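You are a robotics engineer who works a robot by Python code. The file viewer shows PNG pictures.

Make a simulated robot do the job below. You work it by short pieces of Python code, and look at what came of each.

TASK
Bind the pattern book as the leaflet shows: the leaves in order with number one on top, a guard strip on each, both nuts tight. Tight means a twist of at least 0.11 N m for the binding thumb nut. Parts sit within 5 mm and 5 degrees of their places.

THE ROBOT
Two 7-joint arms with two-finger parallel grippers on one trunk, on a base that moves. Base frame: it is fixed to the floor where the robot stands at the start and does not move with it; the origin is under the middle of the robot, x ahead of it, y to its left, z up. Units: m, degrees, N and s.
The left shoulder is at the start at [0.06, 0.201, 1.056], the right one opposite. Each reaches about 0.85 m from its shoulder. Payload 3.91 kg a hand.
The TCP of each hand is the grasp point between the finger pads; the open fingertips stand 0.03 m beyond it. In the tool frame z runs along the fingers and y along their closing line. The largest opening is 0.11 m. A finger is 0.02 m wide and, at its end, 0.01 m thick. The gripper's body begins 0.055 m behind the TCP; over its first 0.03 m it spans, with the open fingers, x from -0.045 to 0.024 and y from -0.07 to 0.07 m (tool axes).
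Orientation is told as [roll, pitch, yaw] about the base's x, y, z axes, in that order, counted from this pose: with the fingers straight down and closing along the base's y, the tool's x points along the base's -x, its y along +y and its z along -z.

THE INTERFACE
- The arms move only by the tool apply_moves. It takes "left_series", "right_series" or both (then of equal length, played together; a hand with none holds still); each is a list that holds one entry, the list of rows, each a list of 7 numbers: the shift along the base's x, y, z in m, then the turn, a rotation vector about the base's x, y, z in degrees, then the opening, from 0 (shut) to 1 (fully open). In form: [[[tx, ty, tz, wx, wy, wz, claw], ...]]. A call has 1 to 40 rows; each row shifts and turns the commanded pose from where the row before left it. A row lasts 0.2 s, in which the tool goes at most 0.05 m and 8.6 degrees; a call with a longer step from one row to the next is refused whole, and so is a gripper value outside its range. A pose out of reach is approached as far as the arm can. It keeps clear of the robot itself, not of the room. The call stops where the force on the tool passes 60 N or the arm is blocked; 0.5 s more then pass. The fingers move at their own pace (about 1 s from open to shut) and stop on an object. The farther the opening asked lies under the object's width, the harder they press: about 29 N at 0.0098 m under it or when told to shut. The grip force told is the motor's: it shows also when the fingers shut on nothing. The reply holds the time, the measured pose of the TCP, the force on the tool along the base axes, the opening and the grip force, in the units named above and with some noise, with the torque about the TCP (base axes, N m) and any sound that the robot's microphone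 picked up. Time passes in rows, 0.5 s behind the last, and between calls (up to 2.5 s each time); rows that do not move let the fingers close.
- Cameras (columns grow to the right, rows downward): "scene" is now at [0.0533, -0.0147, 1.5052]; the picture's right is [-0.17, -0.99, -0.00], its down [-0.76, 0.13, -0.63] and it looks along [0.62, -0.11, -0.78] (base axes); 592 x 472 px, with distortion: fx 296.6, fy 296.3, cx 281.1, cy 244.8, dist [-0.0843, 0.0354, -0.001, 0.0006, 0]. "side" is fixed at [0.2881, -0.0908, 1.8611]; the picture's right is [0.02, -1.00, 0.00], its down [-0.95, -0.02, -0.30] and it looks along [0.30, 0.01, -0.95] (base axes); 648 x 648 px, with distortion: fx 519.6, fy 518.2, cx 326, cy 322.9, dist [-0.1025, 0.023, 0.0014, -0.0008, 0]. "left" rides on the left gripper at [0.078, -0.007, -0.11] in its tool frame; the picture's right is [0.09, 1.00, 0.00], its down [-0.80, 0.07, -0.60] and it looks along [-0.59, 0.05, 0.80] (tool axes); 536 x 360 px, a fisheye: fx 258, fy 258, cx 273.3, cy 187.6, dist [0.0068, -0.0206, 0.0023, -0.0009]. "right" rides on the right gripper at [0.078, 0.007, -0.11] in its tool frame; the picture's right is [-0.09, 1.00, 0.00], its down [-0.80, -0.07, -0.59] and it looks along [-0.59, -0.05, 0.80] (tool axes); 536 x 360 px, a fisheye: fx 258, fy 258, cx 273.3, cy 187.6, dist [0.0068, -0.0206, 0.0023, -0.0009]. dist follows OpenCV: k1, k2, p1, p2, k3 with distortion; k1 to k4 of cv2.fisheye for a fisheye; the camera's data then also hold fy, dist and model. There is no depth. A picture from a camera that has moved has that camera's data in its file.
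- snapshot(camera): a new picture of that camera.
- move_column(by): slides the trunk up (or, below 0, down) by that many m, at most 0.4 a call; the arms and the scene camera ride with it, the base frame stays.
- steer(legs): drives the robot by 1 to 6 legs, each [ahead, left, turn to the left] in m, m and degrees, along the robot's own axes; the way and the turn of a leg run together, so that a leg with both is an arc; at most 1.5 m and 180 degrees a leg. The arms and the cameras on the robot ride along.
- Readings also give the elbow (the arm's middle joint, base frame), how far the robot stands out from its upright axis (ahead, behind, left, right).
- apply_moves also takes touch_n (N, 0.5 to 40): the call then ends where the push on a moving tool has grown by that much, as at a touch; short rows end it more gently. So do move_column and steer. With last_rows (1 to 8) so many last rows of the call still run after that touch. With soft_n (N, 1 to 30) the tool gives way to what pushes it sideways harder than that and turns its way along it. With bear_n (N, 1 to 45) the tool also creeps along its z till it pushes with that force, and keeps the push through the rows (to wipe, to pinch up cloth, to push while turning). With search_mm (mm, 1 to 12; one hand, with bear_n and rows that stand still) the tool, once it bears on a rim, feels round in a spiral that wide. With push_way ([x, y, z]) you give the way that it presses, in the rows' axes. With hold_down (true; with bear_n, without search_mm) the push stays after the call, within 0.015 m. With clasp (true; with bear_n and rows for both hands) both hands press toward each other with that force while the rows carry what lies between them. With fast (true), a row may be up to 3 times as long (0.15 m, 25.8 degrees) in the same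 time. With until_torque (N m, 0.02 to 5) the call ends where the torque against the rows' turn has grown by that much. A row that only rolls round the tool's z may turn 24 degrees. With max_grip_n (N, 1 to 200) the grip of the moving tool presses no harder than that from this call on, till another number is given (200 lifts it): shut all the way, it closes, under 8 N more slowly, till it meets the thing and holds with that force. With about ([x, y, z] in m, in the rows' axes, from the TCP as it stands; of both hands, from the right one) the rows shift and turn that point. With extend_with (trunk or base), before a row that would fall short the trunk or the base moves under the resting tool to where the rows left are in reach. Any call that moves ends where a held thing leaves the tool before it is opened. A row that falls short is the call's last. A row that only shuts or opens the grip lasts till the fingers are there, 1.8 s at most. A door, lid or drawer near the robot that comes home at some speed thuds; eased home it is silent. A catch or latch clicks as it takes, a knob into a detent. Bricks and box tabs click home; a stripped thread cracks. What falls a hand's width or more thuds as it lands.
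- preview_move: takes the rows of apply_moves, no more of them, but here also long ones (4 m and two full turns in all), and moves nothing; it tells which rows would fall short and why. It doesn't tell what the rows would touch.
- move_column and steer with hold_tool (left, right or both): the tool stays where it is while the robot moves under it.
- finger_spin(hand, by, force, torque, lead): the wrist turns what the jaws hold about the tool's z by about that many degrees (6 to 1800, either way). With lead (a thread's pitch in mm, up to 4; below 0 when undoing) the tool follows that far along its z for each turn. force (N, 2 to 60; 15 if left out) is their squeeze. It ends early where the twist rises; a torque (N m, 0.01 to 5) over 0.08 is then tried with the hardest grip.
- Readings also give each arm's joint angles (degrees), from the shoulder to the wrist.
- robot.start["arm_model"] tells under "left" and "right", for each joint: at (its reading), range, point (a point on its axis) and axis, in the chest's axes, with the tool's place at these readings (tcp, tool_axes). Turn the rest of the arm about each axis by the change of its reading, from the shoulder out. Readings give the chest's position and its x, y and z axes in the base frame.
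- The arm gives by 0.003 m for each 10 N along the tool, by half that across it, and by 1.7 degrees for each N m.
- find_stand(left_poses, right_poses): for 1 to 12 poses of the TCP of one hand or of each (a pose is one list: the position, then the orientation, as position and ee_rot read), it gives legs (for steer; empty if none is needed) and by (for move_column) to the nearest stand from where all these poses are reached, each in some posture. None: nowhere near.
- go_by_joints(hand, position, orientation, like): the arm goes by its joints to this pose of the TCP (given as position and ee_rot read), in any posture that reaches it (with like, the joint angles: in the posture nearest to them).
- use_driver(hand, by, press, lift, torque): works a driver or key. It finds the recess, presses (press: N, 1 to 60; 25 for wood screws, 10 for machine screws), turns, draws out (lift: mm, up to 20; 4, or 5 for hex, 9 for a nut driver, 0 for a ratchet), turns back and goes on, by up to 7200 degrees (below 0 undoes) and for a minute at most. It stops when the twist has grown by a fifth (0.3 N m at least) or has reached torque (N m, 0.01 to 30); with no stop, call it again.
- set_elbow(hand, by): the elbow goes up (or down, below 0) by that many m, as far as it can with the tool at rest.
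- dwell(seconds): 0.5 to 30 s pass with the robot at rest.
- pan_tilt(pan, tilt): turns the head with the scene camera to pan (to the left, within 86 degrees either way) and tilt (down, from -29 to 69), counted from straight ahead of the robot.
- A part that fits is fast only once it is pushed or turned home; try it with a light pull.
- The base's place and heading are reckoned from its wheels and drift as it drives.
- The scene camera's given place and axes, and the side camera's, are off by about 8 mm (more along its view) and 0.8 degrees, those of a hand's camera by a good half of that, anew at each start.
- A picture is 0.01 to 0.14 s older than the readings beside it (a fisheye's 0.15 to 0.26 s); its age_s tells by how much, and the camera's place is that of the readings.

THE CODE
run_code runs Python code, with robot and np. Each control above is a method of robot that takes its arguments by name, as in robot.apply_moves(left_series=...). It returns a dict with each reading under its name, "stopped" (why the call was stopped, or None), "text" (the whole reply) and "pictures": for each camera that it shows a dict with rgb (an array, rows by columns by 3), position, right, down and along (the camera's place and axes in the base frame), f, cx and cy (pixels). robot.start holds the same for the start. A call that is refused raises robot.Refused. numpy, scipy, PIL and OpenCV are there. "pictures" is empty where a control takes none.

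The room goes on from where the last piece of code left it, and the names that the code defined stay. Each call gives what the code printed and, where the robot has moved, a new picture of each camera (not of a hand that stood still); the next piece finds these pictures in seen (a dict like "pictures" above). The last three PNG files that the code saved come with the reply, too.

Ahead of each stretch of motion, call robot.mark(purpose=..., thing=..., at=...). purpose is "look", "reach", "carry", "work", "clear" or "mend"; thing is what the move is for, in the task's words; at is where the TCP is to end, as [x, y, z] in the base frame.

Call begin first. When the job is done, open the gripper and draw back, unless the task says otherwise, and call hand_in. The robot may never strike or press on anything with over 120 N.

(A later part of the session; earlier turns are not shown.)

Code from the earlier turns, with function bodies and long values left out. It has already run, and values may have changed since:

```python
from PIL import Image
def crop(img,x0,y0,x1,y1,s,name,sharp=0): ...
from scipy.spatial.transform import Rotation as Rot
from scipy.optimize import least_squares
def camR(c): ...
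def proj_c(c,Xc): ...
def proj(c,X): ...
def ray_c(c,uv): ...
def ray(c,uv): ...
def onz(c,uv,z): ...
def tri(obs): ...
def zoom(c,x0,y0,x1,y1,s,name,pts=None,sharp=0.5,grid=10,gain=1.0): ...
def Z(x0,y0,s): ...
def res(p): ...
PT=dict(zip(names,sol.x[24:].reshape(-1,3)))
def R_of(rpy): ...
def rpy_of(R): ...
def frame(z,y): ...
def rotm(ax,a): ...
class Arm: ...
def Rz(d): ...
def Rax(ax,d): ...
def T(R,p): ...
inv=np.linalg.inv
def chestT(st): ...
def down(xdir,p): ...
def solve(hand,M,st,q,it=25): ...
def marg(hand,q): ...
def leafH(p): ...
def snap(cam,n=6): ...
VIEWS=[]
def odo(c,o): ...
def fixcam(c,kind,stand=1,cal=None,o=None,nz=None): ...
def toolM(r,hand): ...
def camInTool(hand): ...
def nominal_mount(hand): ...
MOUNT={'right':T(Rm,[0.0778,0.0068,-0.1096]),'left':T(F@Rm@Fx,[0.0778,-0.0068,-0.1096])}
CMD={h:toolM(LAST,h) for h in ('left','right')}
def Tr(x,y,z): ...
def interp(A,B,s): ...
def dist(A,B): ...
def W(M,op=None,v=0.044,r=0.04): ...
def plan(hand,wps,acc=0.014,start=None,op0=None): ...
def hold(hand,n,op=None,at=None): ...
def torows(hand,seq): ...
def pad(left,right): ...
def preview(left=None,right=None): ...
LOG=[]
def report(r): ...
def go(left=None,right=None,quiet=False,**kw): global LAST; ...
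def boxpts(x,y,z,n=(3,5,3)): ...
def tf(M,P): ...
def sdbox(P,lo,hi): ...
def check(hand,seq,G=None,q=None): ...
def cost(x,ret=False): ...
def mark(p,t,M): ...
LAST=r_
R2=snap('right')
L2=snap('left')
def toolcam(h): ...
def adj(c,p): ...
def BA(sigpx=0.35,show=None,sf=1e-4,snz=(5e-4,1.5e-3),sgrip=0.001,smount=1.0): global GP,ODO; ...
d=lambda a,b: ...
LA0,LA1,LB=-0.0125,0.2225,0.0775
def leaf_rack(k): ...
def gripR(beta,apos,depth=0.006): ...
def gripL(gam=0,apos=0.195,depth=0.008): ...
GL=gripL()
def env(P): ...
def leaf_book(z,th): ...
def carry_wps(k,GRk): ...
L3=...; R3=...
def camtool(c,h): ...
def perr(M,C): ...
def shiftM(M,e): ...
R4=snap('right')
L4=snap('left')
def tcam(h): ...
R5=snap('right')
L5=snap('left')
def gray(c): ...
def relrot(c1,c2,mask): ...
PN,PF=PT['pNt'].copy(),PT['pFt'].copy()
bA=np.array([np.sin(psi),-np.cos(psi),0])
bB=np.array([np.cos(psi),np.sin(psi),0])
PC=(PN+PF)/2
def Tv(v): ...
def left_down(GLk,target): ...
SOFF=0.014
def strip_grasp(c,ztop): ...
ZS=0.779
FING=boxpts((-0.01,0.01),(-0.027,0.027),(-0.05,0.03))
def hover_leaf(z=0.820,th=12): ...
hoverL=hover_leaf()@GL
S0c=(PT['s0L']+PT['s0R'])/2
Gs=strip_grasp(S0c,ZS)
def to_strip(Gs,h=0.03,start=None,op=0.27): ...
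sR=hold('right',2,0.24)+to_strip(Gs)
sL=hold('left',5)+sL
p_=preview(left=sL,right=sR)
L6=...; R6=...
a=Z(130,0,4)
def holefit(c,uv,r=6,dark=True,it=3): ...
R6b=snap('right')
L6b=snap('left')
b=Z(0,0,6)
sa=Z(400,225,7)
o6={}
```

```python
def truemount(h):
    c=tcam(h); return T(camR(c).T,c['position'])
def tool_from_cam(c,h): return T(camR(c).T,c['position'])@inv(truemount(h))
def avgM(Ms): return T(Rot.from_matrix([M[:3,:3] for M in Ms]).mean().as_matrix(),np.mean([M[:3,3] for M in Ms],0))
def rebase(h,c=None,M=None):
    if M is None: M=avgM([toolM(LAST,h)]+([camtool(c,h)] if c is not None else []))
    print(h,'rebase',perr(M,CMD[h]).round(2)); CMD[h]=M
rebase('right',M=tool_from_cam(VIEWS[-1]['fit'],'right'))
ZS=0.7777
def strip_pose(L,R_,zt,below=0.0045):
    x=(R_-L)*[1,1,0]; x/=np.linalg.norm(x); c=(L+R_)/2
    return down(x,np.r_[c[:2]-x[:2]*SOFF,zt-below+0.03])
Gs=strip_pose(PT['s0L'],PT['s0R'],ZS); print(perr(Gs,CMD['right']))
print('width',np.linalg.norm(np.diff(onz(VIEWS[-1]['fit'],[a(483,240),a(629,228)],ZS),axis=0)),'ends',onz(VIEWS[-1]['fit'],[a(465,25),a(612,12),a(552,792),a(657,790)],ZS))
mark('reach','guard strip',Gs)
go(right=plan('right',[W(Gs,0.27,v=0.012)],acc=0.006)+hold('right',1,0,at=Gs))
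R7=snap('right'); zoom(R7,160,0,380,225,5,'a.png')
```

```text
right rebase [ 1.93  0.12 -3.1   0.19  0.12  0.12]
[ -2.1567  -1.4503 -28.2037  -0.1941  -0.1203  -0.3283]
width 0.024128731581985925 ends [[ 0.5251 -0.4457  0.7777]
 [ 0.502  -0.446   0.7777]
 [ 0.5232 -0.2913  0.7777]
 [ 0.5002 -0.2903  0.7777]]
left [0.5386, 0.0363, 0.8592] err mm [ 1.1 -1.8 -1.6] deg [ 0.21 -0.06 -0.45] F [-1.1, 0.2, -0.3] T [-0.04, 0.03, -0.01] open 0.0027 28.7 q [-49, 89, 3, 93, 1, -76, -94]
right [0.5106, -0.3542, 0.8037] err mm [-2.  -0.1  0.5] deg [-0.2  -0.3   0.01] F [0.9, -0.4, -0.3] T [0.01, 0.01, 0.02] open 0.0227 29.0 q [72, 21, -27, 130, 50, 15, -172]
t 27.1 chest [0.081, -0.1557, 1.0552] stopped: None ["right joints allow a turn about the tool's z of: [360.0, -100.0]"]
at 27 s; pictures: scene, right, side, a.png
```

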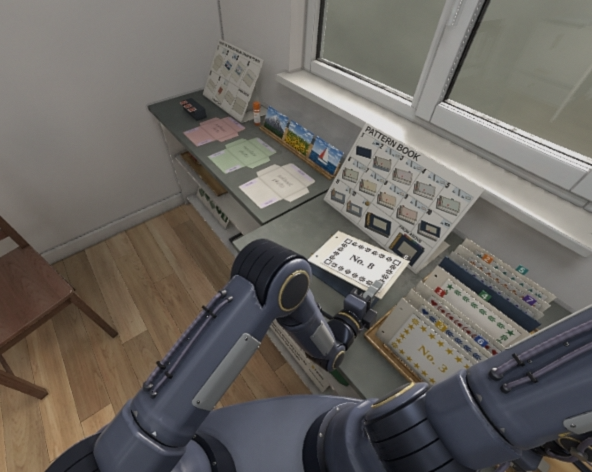

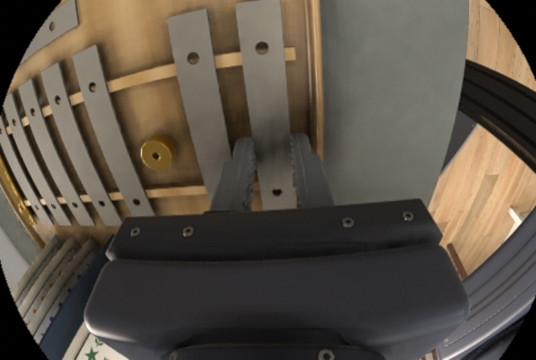

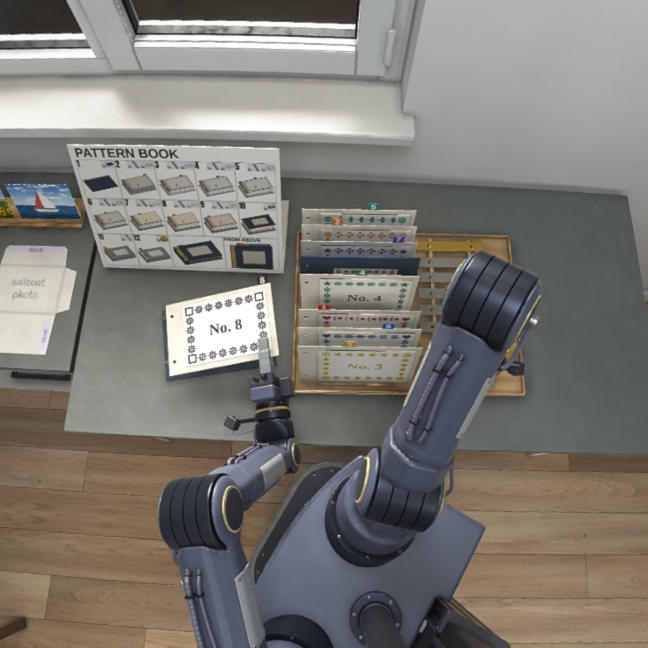

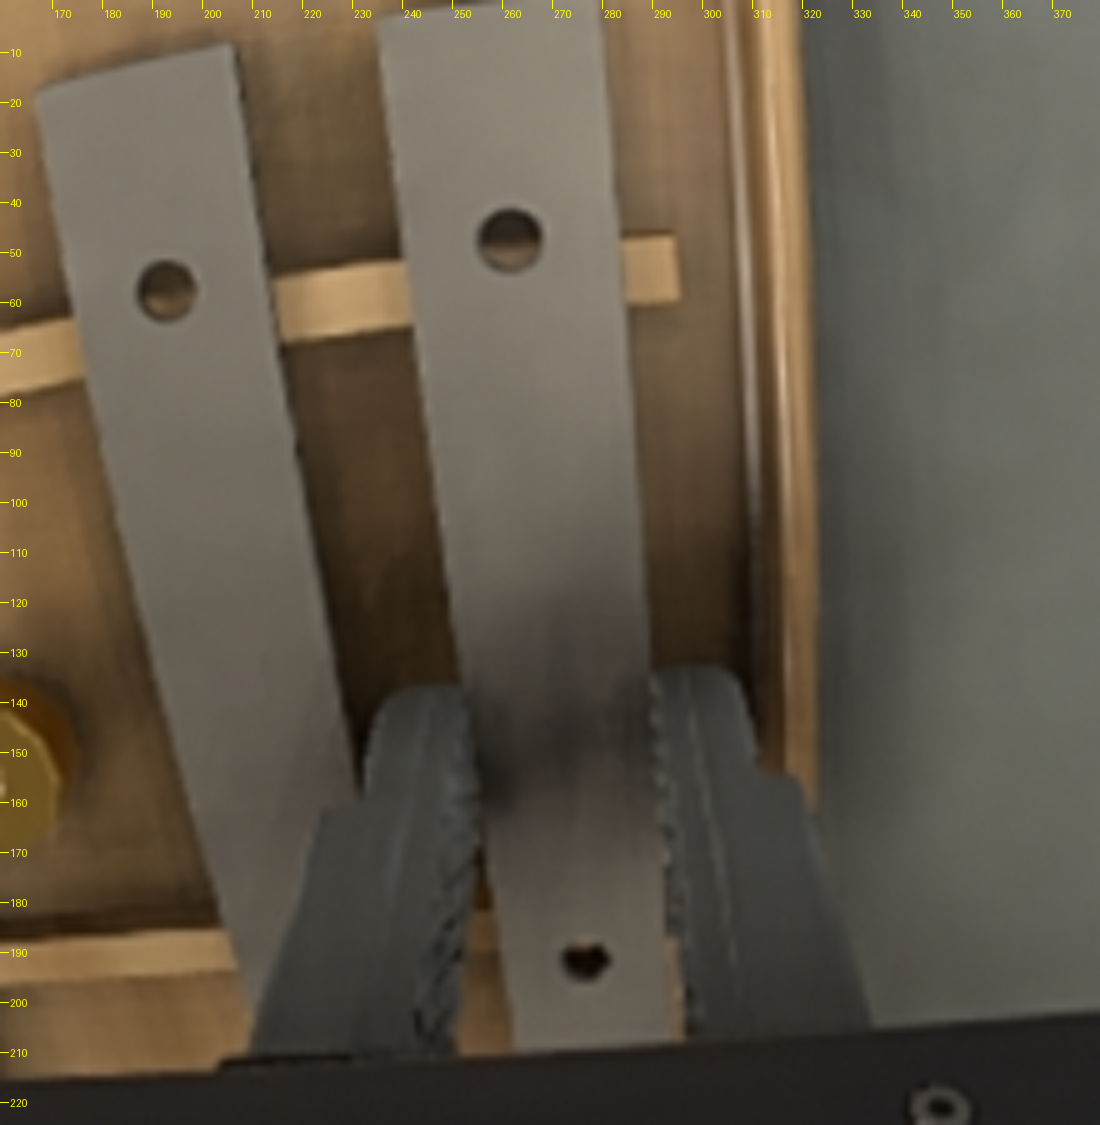

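```python
rd={round(l[0]):l[2] for l in LOG}; print(list(rd))
L7=snap('left',2)
for h,cs in (('right',[R2,R3,R4,R5,R6,R7]),('left',[L2,L3,L4,L5,L6,L7])):
    for l,c in zip(LOG,cs):
        m=inv(toolM(l[2],h))@T(camR(c).T,c['position']); print(h,l[0],m[:3,3],Rot.from_matrix(m[:3,:3]@MOUNT[h][:3,:3].T).as_rotvec(degrees=True).round(2),l[2][h+'_position'],l[2][h+'_ee_rot'])
def hover_R(): return down(bB,np.r_[(PC-0.052*bB-0.034*bA)[:2],0.8095+0.03+0.03])
def strip_carry(Gs,target):
    up_=Tr(0,0,0.19)@Gs; up_[2,3]=1.0; ov=target.copy(); ov[2,3]=1.0
    mid=interp(up_,ov,0.5); mid[:3,3]=[0.58,-0.07,1.025]
    return plan('right',[W(Tr(0,0,0.02)@Gs,0,v=0.02,r=0.005),W(up_,0,r=0.06),W(mid,0,r=0.1),W(ov,0,r=0.08),W(target,0,v=0.035)],start=Gs)
sR=strip_carry(CMD['right'],hover_R()); q,o=check('right',sR)
STRIP=boxpts((-0.064,0.092),(-0.012,0.012),(0.025,0.03),(7,2,1))
print(np.array([env(tf(M,STRIP))[0] for M,_ in sR]).round(3))
preview(right=sR); print(LAST['left_elbow'])
```

```text
[7, 13, 17, 19, 25, 27]
right 7.0 [ 0.0763  0.0058 -0.1095] [-0.04 -0.04 -0.04] [0.6706, -0.2797, 0.9674] [16.2, -28.9, 82.7]
right 13.1 [ 0.0779  0.0058 -0.1091] [0.05 0.03 0.04] [0.6456, -0.2345, 0.9158] [16.4, -28.8, 82.5]
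right 16.9 [ 0.0774  0.0068 -0.1088] [-0.02  0.05 -0.02] [0.7197, -0.0354, 1.0551] [66.5, -1.4, 26.2]
right 19.0 [ 0.0753  0.0069 -0.1094] [-0.11 -0.01 -0.11] [0.668, -0.0046, 1.0341] [66.3, -1.3, 26.2]
right 25.0 [ 0.0771  0.006  -0.1086] [-0.14  0.04  0.11] [0.5139, -0.3534, 0.8317] [0.0, -0.2, 91.0]
right 27.1 [ 0.0772  0.0064 -0.1095] [-0.09 -0.1   0.09] [0.5106, -0.3542, 0.8037] [-0.3, 0.2, 90.6]
left 7.0 [ 0.0761 -0.0066 -0.1102] [ 0.14 -0.04  0.14] [0.2095, 0.1228, 1.0329] [0.2, 0.3, 61.3]
left 13.1 [ 0.0798 -0.0072 -0.1089] [ 0.04 -0.07  0.01] [0.5522, 0.063, 0.9837] [111.2, -10.5, -126.0]
left 16.9 [ 0.0776 -0.0065 -0.1097] [ 0.04 -0.02 -0.06] [0.5552, 0.0641, 0.9819] [111.7, -10.1, -126.2]
left 19.0 [ 0.0794 -0.0078 -0.1099] [ 0.08 -0.01 -0.02] [0.5549, 0.0639, 0.9824] [112.0, -10.2, -126.1]
left 25.0 [ 0.0773 -0.0063 -0.1112] [ 0.07 -0.   -0.01] [0.5386, 0.0364, 0.8593] [90.1, -11.8, -80.2]
left 27.1 [ 0.0774 -0.0063 -0.1111] [ 0.06  0.   -0.01] [0.5386, 0.0363, 0.8592] [90.1, -11.8, -80.2]
right 26 rows; body clearance rack/table/leaflet [0.041 0.103 0.245] leaf [9. 9. 9.] ik err 0.0 margin 13.0 q end [   5.   57.   17.   69.  -39.   63. -105.]
[0.023 0.023 0.023 0.023 0.023 0.026 0.034 0.048 0.047 0.051 0.054 0.058 0.06  0.06  0.059 0.058 0.085 0.128 0.176 0.227 0.265 0.287 0.293 0.293 0.291 0.291]
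every row is in reach
[0.2467, 0.0716, 1.1516]
at 27 s; pictures: scene, side
```

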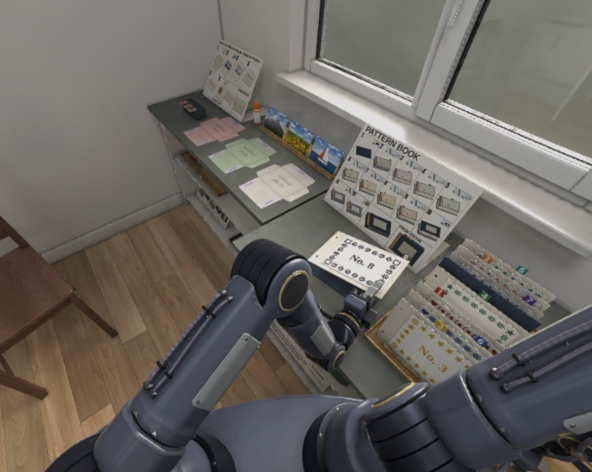

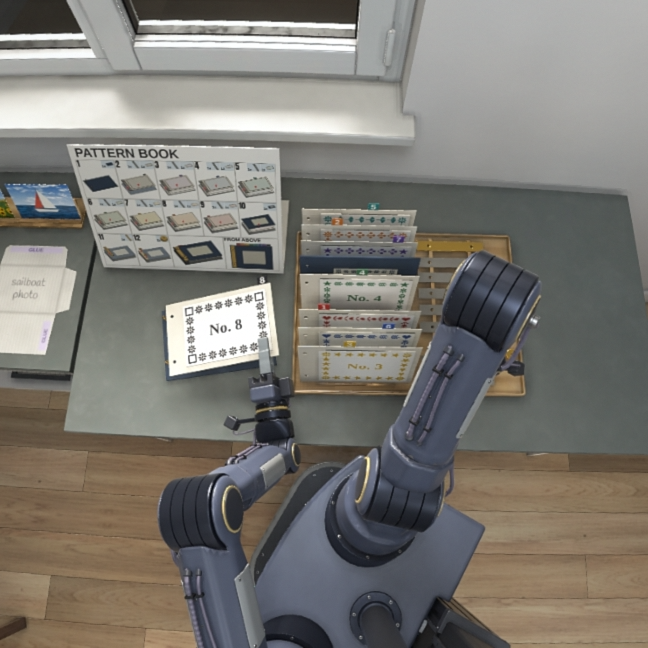

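```python
def pnp(c,X,uv,prior=(0.003,0.01)):
    X=np.array(X);uv=np.array(uv)
    s=least_squares(lambda p:np.r_[((proj(adj(c,p),X)-uv)/0.15).ravel(),p/np.repeat(prior,3)],np.zeros(6),x_scale=1e-3,loss='soft_l1')
    return adj(c,s.x),np.sqrt(np.mean((proj(adj(c,s.x),X)-uv)**2))
c6=VIEWS[-1]['fit']; ns=['s1R','s2R','s3R','s4R','s2L','s3L','s4L','fN']; rr=[6,4.7,3.8,3,3.5,3,2.6,3.8]
X=[onz(c6,o6[n],PT[n][2])[0] for n in ns]; c7=fixcam(R7,'right')
uv=[holefit(R7,proj(c7,x)[0],r)[0] for x,r in zip(X,rr)]
c7f,e=pnp(c7,X,uv); print(e,perr(tool_from_cam(c7f,'right'),CMD['right']),perr(camtool(R7,'right'),CMD['right']))
def two_pts(c,uv1,uv2,normal,L=0.1):
    """two points L apart on a plane with the given normal"""
    v=ray(c,[uv1,uv2]); u=v/(v@normal)[:,None]; d=L/np.linalg.norm(u[0]-u[1]); d*=np.sign((v[0]@normal))
    return c['position']+u*d
tc=tcam('right'); hs=[holefit(R7,(261.5,47.5),6.5),holefit(R7,(276.6,191.6),4.4)]; print(hs)
print(two_pts(tc,hs[0][0],hs[1][0],np.array([0,0,1.])))
```

```text
0.05686032645063441 [-0.96    1.9221  0.2568 -0.0872 -0.2188 -0.0884] [-1.7042  0.6797  0.4942 -0.0948 -0.2093 -0.0772]
[(array([261.5211,  47.8562]), np.float64(6.605538048586847), np.float64(0.04138685424499264)), (array([276.852 , 192.0921]), np.float64(4.423278489416446), np.float64(0.16133897870848654))]
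[[ 0.0661 -0.0004  0.0259]
 [-0.0339  0.0004  0.0259]]
at 27 s; pictures: none, as the robot has not moved
```

```python
mark('carry','guard strip',sR[-1][0])
go(right=sR)
R8=snap('right');S8=snap('side');L8=snap('left')
zoom(R8,150,0,400,225,5,'a.png')
```

```text
left [0.5386, 0.0364, 0.8593] err mm [ 1.1 -1.7 -1.5] deg [ 0.23 -0.16 -0.43] F [-0.2, 0.6, 0.0] T [-0.01, 0.03, 0.04] open 0.0027 28.9 q [-50, 89, 3, 93, 1, -76, -95]
right [0.5154, 0.2809, 0.8711] err mm [-3.7 -1.5  1.6] deg [ 0.12 -0.08  0.13] F [-0.7, -0.7, 0.5] T [-0.01, 0.02, -0.03] open 0.0227 29.3 q [6, 56, 18, 71, -41, 63, -103]
t 32.8 chest [0.0808, -0.1539, 1.0562] stopped: None ["right joints allow a turn about the tool's z of: [300.0, -80.0]"]
at 33 s; pictures: scene, right, side, a.png
```

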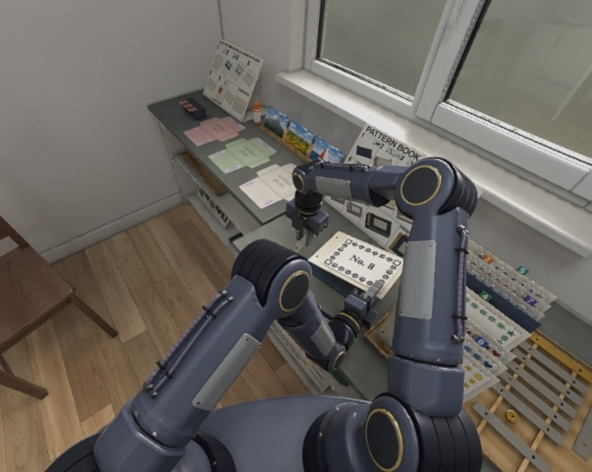

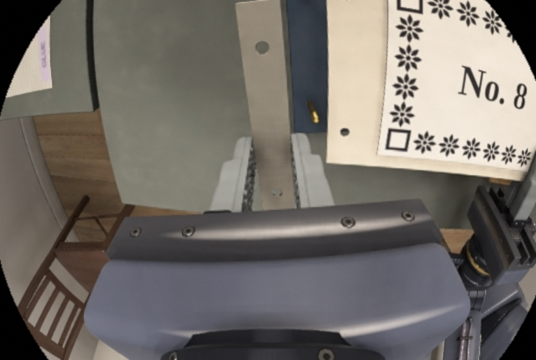

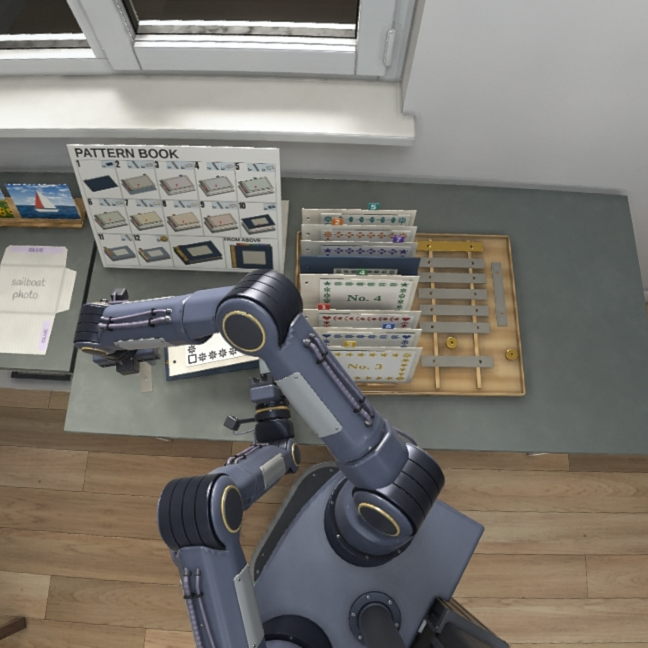

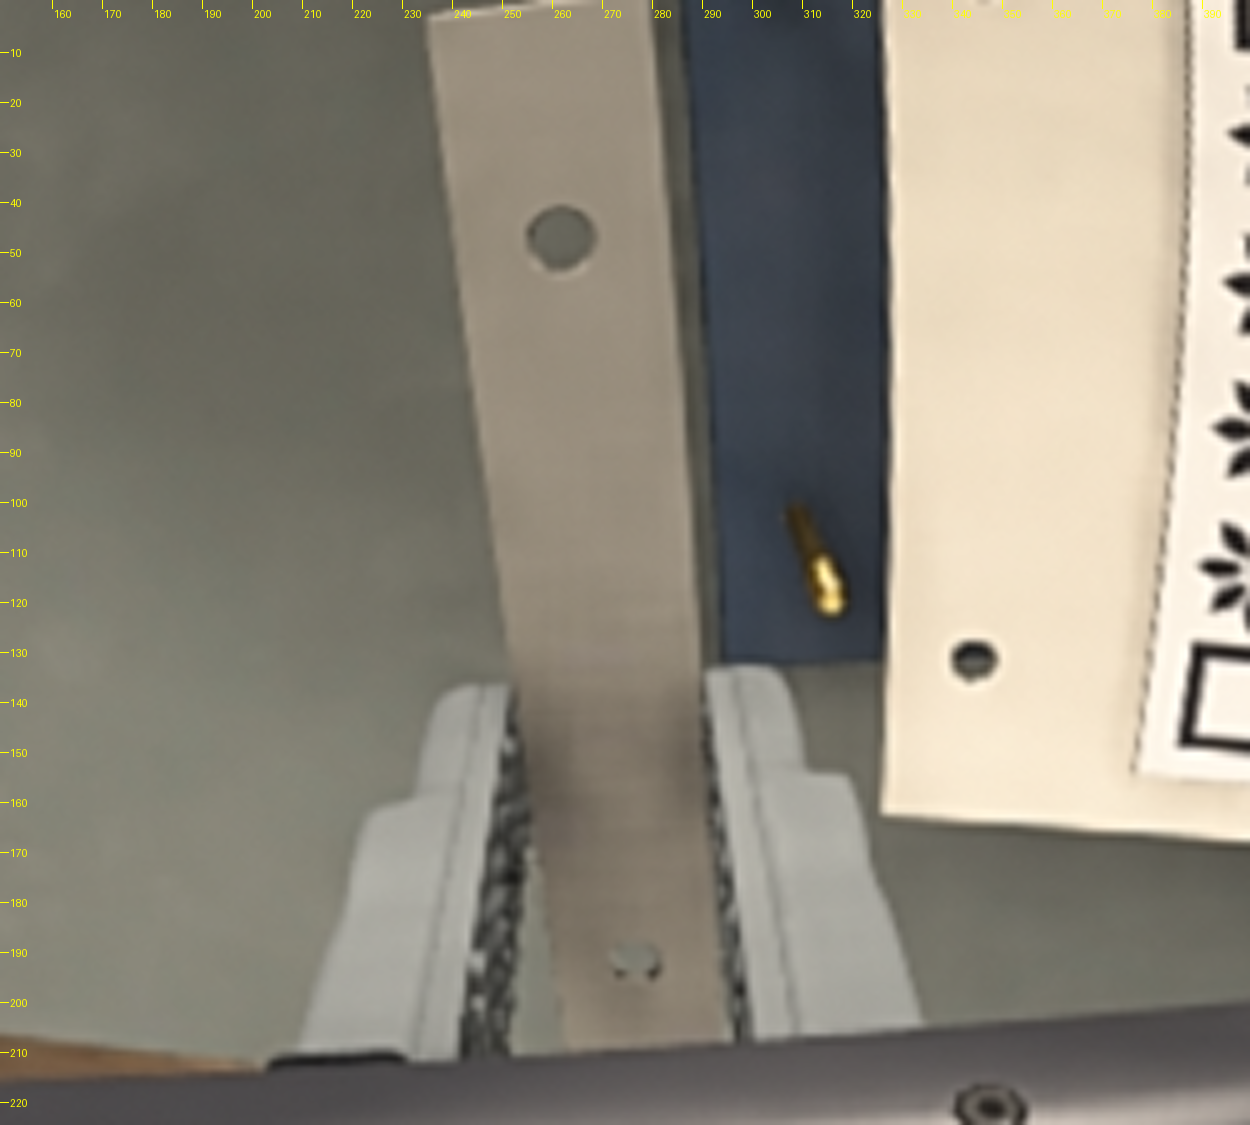

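```python
zoom(R8,300,92,355,142,18,'b.png',grid=5,sharp=0)
def hover_R(): return down(bB,np.r_[(PC-0.025*bB-0.045*bA)[:2],0.8095+0.082])
c=dict(tcam('right')); 
def cam_at(M,h):
    c=dict(tcam(h)); X=M@truemount(h); c['position']=X[:3,3]; c['right'],c['down'],c['along']=X[:3,:3].T; return c
print(proj(cam_at(hover_R(),'right'),[PN,PF,PT['pNb'],PT['pFb']]),proj(cam_at(hover_R(),'right'),tf(hover_leaf(),[[0,-0.05,0],[0,0.05,0]])))
mark('look','binding posts',hover_R())
go(right=plan('right',[W(hover_R(),v=0.02)],acc=0.008))
R9=snap('right')
zoom(R9,260,0,536,200,5,'a.png')
```

```text
[[325.5084 141.8258]
 [324.2701  27.5124]
 [318.4119 124.8516]
 [315.8243  27.3709]] [[348.281  154.7322]
 [352.5584  38.1485]]
left [0.5386, 0.0364, 0.8592] err mm [ 1.1 -1.7 -1.6] deg [ 0.2   0.04 -0.37] F [0.1, -0.4, 0.0] T [-0.05, 0.02, 0.04] open 0.0027 28.8 q [-50, 89, 3, 93, 1, -76, -95]
right [0.5425, 0.2976, 0.8921] err mm [-1.2 -0.4  0.6] deg [0.1  0.02 0.13] F [-0.3, -0.4, -0.5] T [0.02, 0.03, -0.07] open 0.0227 29.1 q [6, 58, 19, 62, -39, 69, -108]
t 34.2 chest [0.0809, -0.1538, 1.0562] stopped: None ["right joints allow a turn about the tool's z of: [310.0, -70.0]"]
at 34 s; pictures: scene, right, side, b.png, a.png
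```

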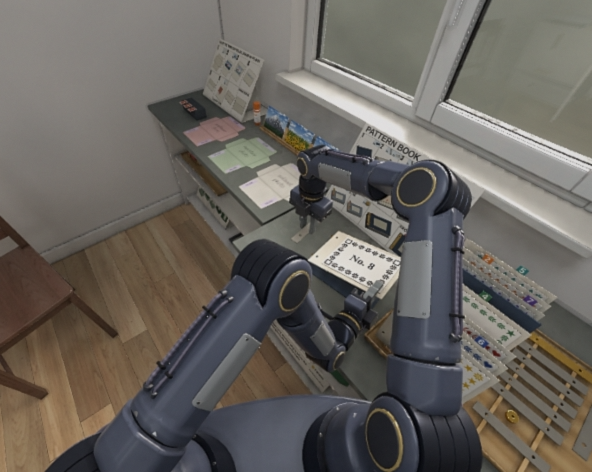

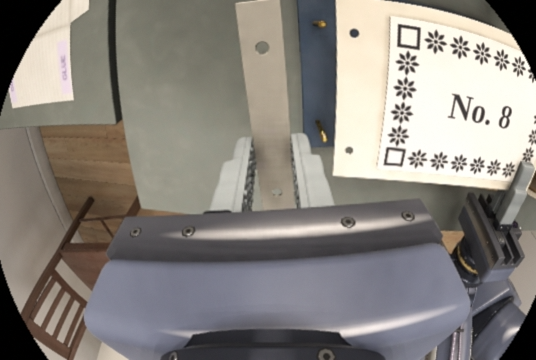

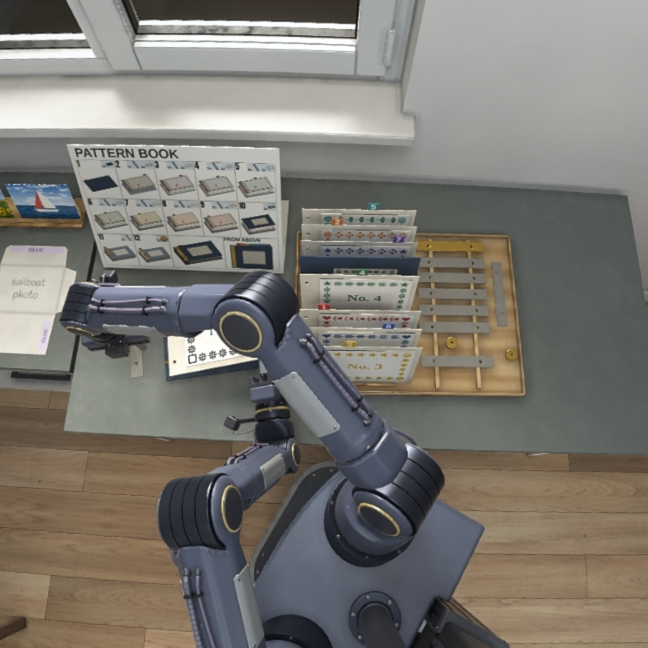

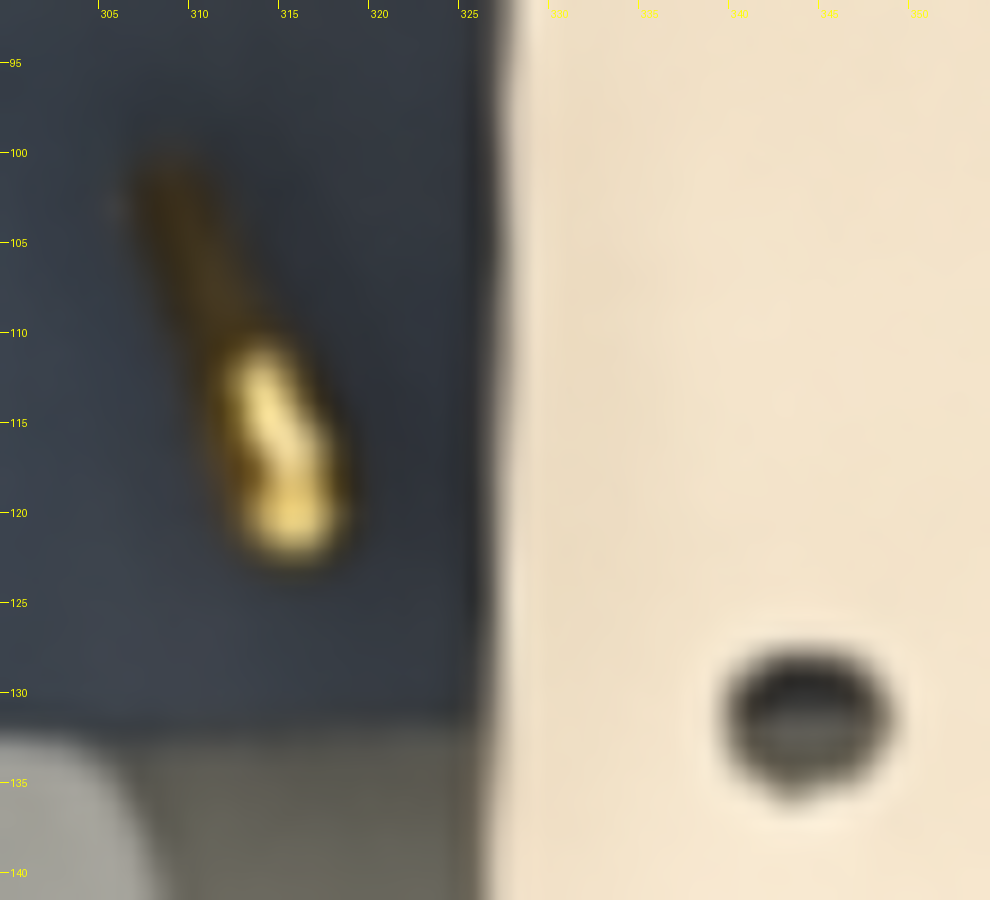

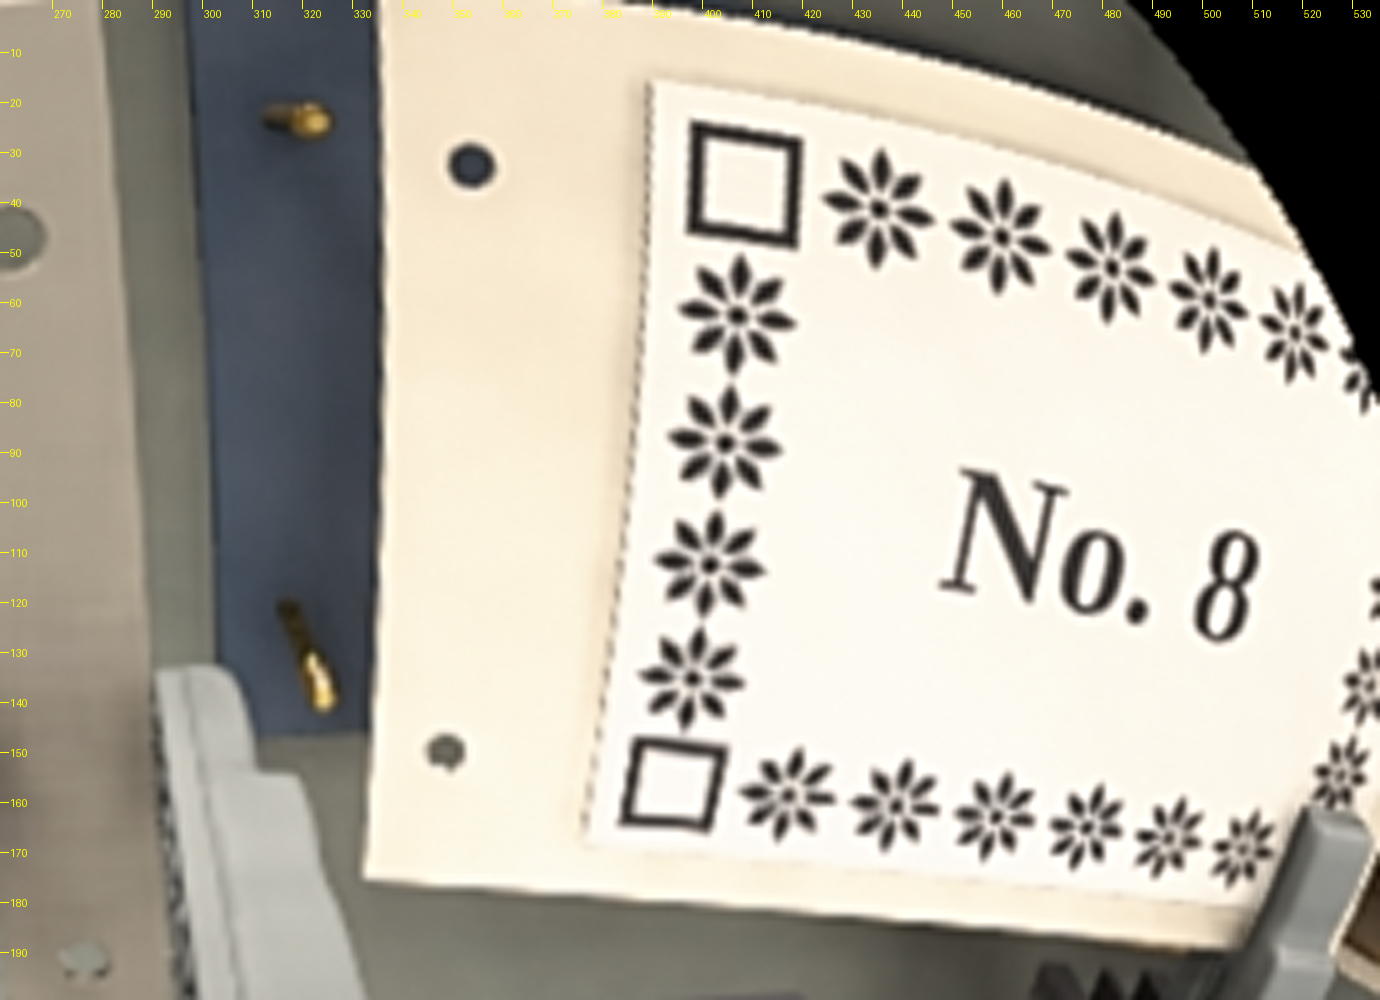

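```python
def sheet(ims,name):
    Wd=sum(i.width for i in ims)+6*(len(ims)-1); Hh_=max(i.height for i in ims); o=Image.new('RGB',(Wd,Hh_)); x=0
    for i in ims: o.paste(i,(x,0)); x+=i.width+6
    o.save(name)
sheet([zoom(R9,306,10,332,36,22,None,grid=5,sharp=0,gain=1.3),zoom(R9,308,116,336,146,22,None,grid=5,sharp=0,gain=1.3)],'a.png')
def tipfit(c,uv,r=2.2):
    """centre of the brass tip: blob of yellowness around the guess"""
    img=c['f32']; uv=np.array(uv,float); yy,xx=np.mgrid[int(uv[1])-7:int(uv[1])+8,int(uv[0])-7:int(uv[0])+8]
    return img[yy,xx]
np.set_printoptions(linewidth=220)
p=tipfit(R9,(321,23)); print(p[:,:,0].round().astype(int)); print((p[:,:,0]-p[:,:,2]).round().astype(int))
p=tipfit(R9,(324,137)); print(p[:,:,0].round().astype(int))
hN=holefit(R9,(348.8,149.8),3.8); hF=holefit(R9,(353.8,32.7),4.6); print(hN,hF)
c9=fixcam(R9,'right'); Hs=two_pts(c9,hN[0],hF[0],np.array([0,0,1.])); print(Hs)
```

```text
[[ 60  60  60  60  61  61  61  61  63  63  62  62  61  61  62]
 [ 58  59  59  60  60  60  60  61  62  62  63  63  62  62  62]
 [ 57  58  58  58  58  60  60  62  62  63  63  63  63  64  64]
 [ 57  57  58  57  58  58  60  63  64  65  63  63  63  64  65]
 [ 63  65  66  65  66  70  73  90  88  80  69  65  64  65  65]
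 [ 76  80  81  80  85 100 105 139 134 114  84  68  66  65  64]
 [ 74  77  80  81  92 117 122 134 142 136 108  77  66  66  65]
 [ 60  64  67  72  86 110 122 148 172 177 158 113  72  66  65]
 [ 41  46  49  58  80 104 122 156 184 188 172 126  74  66  67]
 [ 33  33  36  45  73  99 115 141 169 178 156 112  72  66  66]
 [ 44  42  39  43  60  82  97 109 119 120 102  81  68  65  65]
 [ 50  48  47  47  51  60  70  77  81  79  72  68  64  64  64]
 [ 51  51  50  49  50  52  55  60  62  64  63  63  63  64  65]
 [ 54  53  53  52  52  53  55  58  59  61  61  62  63  64  66]
 [ 56  56  55  55  55  56  56  57  59  60  61  61  63  65  66]]
[[-19 -18 -18 -18 -17 -17 -17 -17 -17 -16 -17 -16 -16 -16 -16]
 [-18 -18 -18 -18 -17 -17 -17 -17 -16 -17 -16 -16 -16 -16 -16]
 [-17 -16 -16 -16 -15 -16 -15 -14 -14 -15 -15 -16 -16 -16 -16]
 [-13 -12 -11 -10 -10  -8  -6  -4  -4  -6 -10 -14 -15 -16 -16]
 [ -3   0   2   3   6  10  16  20  22  14   4  -7 -12 -15 -16]
 [ 11  15  18  20  26  36  45  54  54  45  28   8  -6 -13 -16]
 [ 20  24  27  33  44  58  70  79  82  75  56  29   6  -9 -14]
 [ 18  21  26  35  50  67  81  91  98  94  78  48  17  -4 -14]
 [  8  10  16  27  46  65  81  93 101 100  85  55  22  -3 -13]
 [ -3  -1   4  15  34  54  70  82  90  89  74  46  17  -5 -14]
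 [-10  -8  -5   3  17  34  48  59  65  61  48  26   5 -10 -15]
 [-12 -12 -10  -6   2  12  21  28  31  28  18   5  -7 -13 -15]
 [-13 -12 -12 -10  -8  -4   0   4   5   3  -2  -8 -13 -15 -15]
 [-14 -13 -13 -12 -12 -11 -10  -9  -9  -9 -12 -13 -14 -15 -15]
 [-14 -14 -14 -13 -13 -13 -13 -13 -13 -13 -14 -14 -15 -15 -15]]
[[ 63  62  58  51  64  90  65  52  53  54  56  56  58  60  61]
 [ 64  63  60  62 107 163 104  61  56  54  56  57  58  61  61]
 [ 65  65  65  76 134 199 138  86  68  57  56  56  58  60  61]
 [ 67  69  72  86 136 198 176 132  88  60  56  56  57  58  61]
 [ 67  70  77  89 117 172 207 178 114  64  56  57  58  58  60]
 [ 68  71  77  88  96 132 203 206 149  79  56  56  57  59  60]
 [ 70  70  75  85  90 118 202 231 185  97  58  57  58  59  60]
 [ 71  71  74  82  90 113 193 234 200 110  62  58  60  60  60]
 [ 72  72  74  80  88 110 182 228 207 130  74  61  61  61  62]
 [ 74  74  74  77  83 107 177 223 213 152  88  64  62  62  62]
 [ 75  74  74  75  77 101 170 213 200 138  84  64  62  63  62]
 [ 75  75  74  74  74  88 129 157 147 102  71  63  62  63  63]
 [ 76  76  75  74  73  77  92 103  98  76  65  63  64  64  64]
 [ 77  76  75  74  72  73  74  76  74  68  65  63  64  64  64]
 [ 78  75  75  74  73  73  72  70  69  67  65  64  65  65  65]]
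(array([348.838 , 149.7693]), np.float64(3.7345887163014706), np.float64(0.059704728624043996)) (array([353.8616,  32.7401]), np.float64(4.634587874487203), np.float64(0.037087771364506694))
[[0.5264 0.2302 0.82  ]
 [0.625  0.2473 0.82  ]]
at 34 s; pictures: a.png
```

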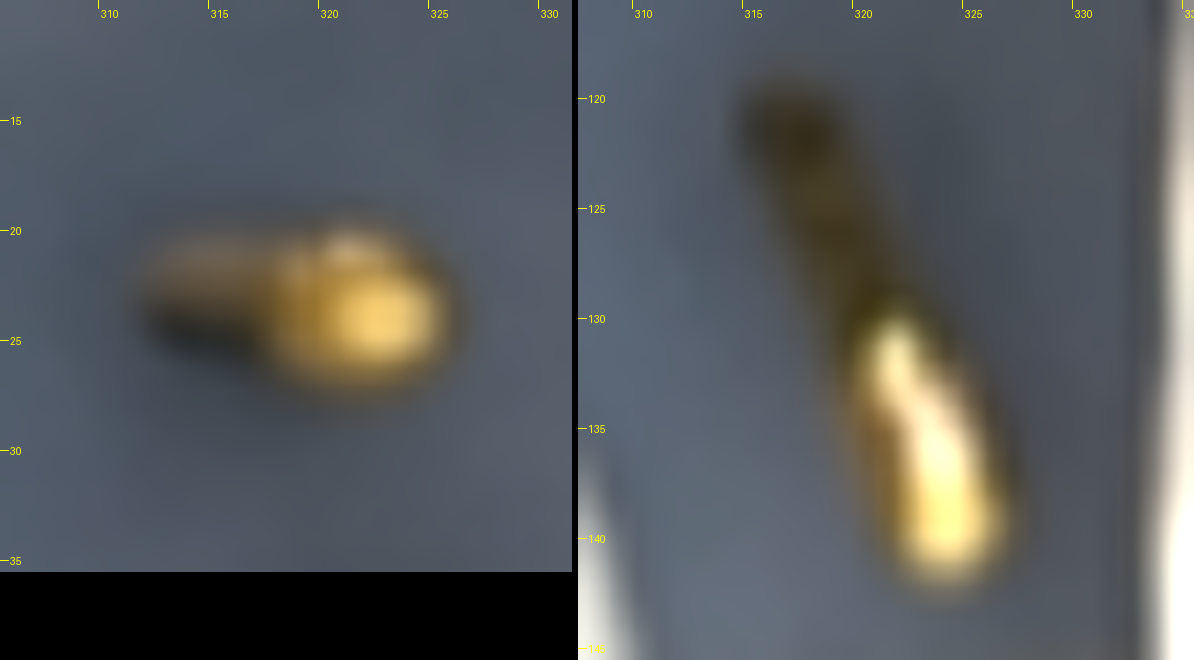

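```python
Zup=np.array([0,0,1.])
tipN,tipF=np.array([324.35,139.3]),np.array([322.85,23.95])
Ps=two_pts(c9,tipN,tipF,Zup); print(Ps,PN,PF)
# leaf edge lines in the right picture, for its full pose
from scipy.ndimage import map_coordinates
def edgepts(c,A,B,n=25,half=4,sign=0):
    P=A+(B-A)*np.linspace(0,1,n)[:,None]; uv=proj(c,P); t=proj(c,P+(B-A)*1e-3)-uv; t/=np.linalg.norm(t,axis=1)[:,None]; nn=np.c_[-t[:,1],t[:,0]]
    g=c['f32'].mean(2); ss=np.linspace(-half,half,8*half+1); out=[]
    for p,m in zip(uv,nn):
        if not(3<p[0]<g.shape[1]-4 and 3<p[1]<g.shape[0]-4): continue
        pr=map_coordinates(g,[p[1]+m[1]*ss,p[0]+m[0]*ss],order=3,mode='nearest'); d=np.gradient(pr); d=np.abs(d) if sign==0 else d*sign
        j=np.argmax(d[1:-1])+1
        if d[j]<1.0: continue
        o=0.5*(d[j-1]-d[j+1])/(d[j-1]-2*d[j]+d[j+1]-1e-9); out.append(p+m*(ss[j]+np.clip(o,-1,1)*0.25))
    return np.array(out)
Lg=hover_leaf().copy(); Lg[:3,3]=Hs.mean(0)
def leafpose(c,Lg,hN,hF,dims=(LA0,LB),free=False,th_sd=0.02):
    E=[]
    for A,B,ax,val in (([dims[0],-0.072,0],[dims[0],0.07,0],0,0),([-0.005,-dims[1],0],[0.14,-dims[1],0],1,-1),([0.04,dims[1],0],[0.15,dims[1],0],1,1)):
        E.append(edgepts(c,*tf(Lg,[A,B])))
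    def M_(p): return Lg@T(Rot.from_rotvec(p[3:6]).as_matrix(),p[:3])
    def f(p):
        M=M_(p); out=[((proj(c,tf(M,[[0,-0.05,0],[0,0.05,0]]))-[hN,hF])/0.1).ravel()]; Mi=inv(M); o=tf(Mi,c['position'])[0]
        for k,e in enumerate(E):
            if len(e)==0: continue
            v=ray(c,e)@Mi[:3,:3].T; X=o+v*(-o[2]/v[:,2])[:,None]
            out.append([X[:,0]-dims[0]-p[6],X[:,1]+dims[1]+p[7],X[:,1]-dims[1]-p[7]][k]/0.0004)
        out.append(p[3:6]/[0.02,th_sd,0.05]); out.append(p[6:]/0.001); return np.concatenate(out)
    s=least_squares(f,np.zeros(8),x_scale=1e-3,loss='soft_l1'); sd=np.sqrt(np.diag(np.linalg.inv(s.jac.T@s.jac)))
    return M_(s.x),s.x,sd,E,np.sqrt(np.mean(s.fun**2))
M9,p,sd,E,rms=leafpose(c9,Lg,hN[0],hF[0]); print(M9,p*1000,sd*1000,rms,[len(e) for e in E])
print('holes',tf(M9,[[0,-0.05,0],[0,0.05,0]]),'tilt',np.degrees(np.arcsin(M9[2,:2])))
print('in hand',inv(M9)@CMD['left'],GL)
zoom(c9,260,0,536,200,5,'a.png',pts=np.concatenate(E))
```

```text
[[0.5288 0.2514 0.8096]
 [0.6272 0.2693 0.8096]] [0.5276 0.2494 0.8097] [0.625  0.267  0.8095]
[[ 0.1671  0.9855 -0.0279  0.5757]
 [-0.9642  0.1692  0.2042  0.2386]
 [ 0.2059 -0.0072  0.9785  0.8196]
 [ 0.      0.      0.      1.    ]] [ 0.0301 -0.0343 -0.4011 -9.0011  2.0571 -7.5399 -0.7357  0.7137] [0.0679 0.0831 0.4296 5.391  3.4193 0.8672 0.1096 0.1565] 1.1828860492231263 [25, 25, 25]
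holes [[0.5264 0.2301 0.8199]
 [0.625  0.2471 0.8192]] tilt [11.8837 -0.4152]
in hand [[-1.     -0.002  -0.0075  0.1955]
 [-0.0075 -0.009   0.9999 -0.0719]
 [-0.0021  1.      0.009   0.0005]
 [ 0.      0.      0.      1.    ]] [[-1.      0.     -0.      0.195 ]
 [-0.      0.      1.     -0.0695]
 [ 0.      1.      0.      0.0003]
 [ 0.      0.      0.      1.    ]]
at 34 s; pictures: a.png
```

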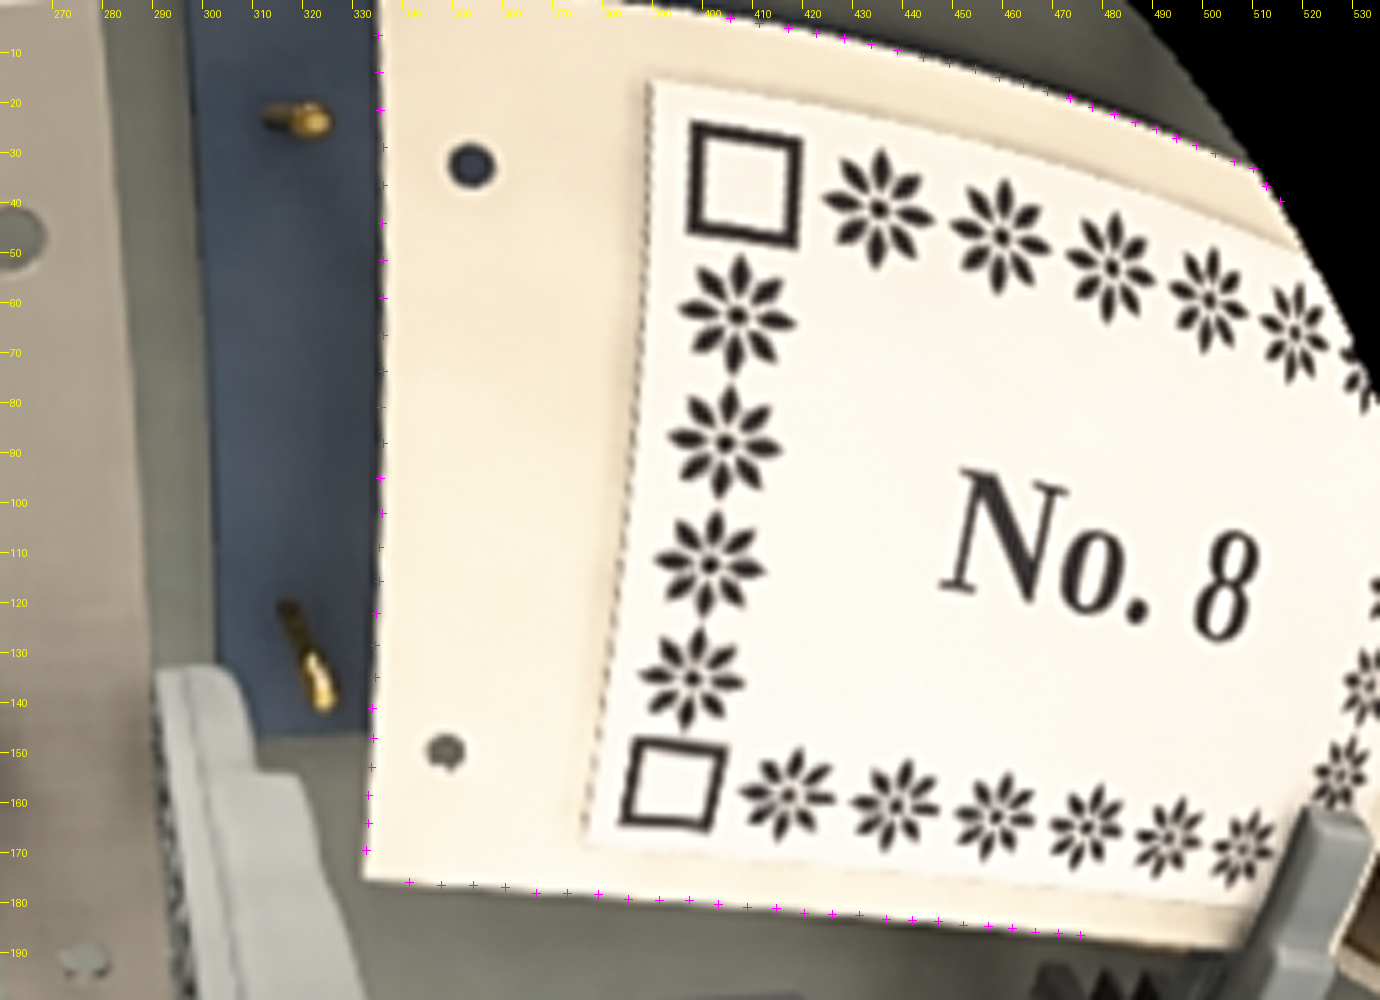

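```python
def book_target(Ps,z,th):
    b_=(Ps[1]-Ps[0])*[1,1,0]; b_/=np.linalg.norm(b_); a_=np.cross(b_,Zup); c_=Ps.mean(0)
    return T(Rax(b_,-th)@np.c_[a_,b_,Zup],[c_[0],c_[1],z])
ztip=Ps[0,2]
Gin=inv(M9)@CMD['left']
Lt=book_target(Ps,ztip+0.004,11.5)
mid=book_target(Ps,ztip+0.009,11.7); 
mark('carry','leaf number 8',Lt@Gin)
go(left=plan('left',[W(mid@Gin,v=0.008,r=0.004),W(Lt@Gin,v=0.004)],acc=0.004))
R10=snap('right'); c10=fixcam(R10,'right'); print(c10['position']-c9['position'])
c10.update({k:c9[k] for k in ('position','right','down','along')})
pr=proj(c10,tf(Lt,[[0,-0.05,0],[0,0.05,0]])); print(pr)
sheet([zoom(R10,306,10,340,40,18,None,grid=5,sharp=0,pts=[pr[1],tipF]),zoom(R10,308,122,342,152,18,None,grid=5,sharp=0,pts=[pr[0],tipN])],'a.png')
```

```text
left [0.5423, 0.0604, 0.8506] err mm [ 0.7  1.3 -2.5] deg [ 0.27 -0.22 -0.01] F [-0.2, 0.1, -1.2] T [-0.08, 0.02, 0.02] open 0.0027 28.9 q [-48, 90, 2, 90, 0, -76, -93]
right [0.5424, 0.2976, 0.892] err mm [-1.3 -0.4  0.5] deg [0.   0.   0.13] F [0.4, -0.4, -0.1] T [0.01, -0.04, 0.01] open 0.0227 28.9 q [6, 58, 19, 62, -39, 68, -108]
t 36.2 chest [0.0809, -0.1538, 1.0562] stopped: None ["left joints allow a turn about the tool's z of: [90.0, -320.0]"]
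[-0.0001  0.     -0.0002]
[[325.1034 141.3042]
 [323.7921  24.0235]]
at 36 s; pictures: scene, left, side, a.png
```

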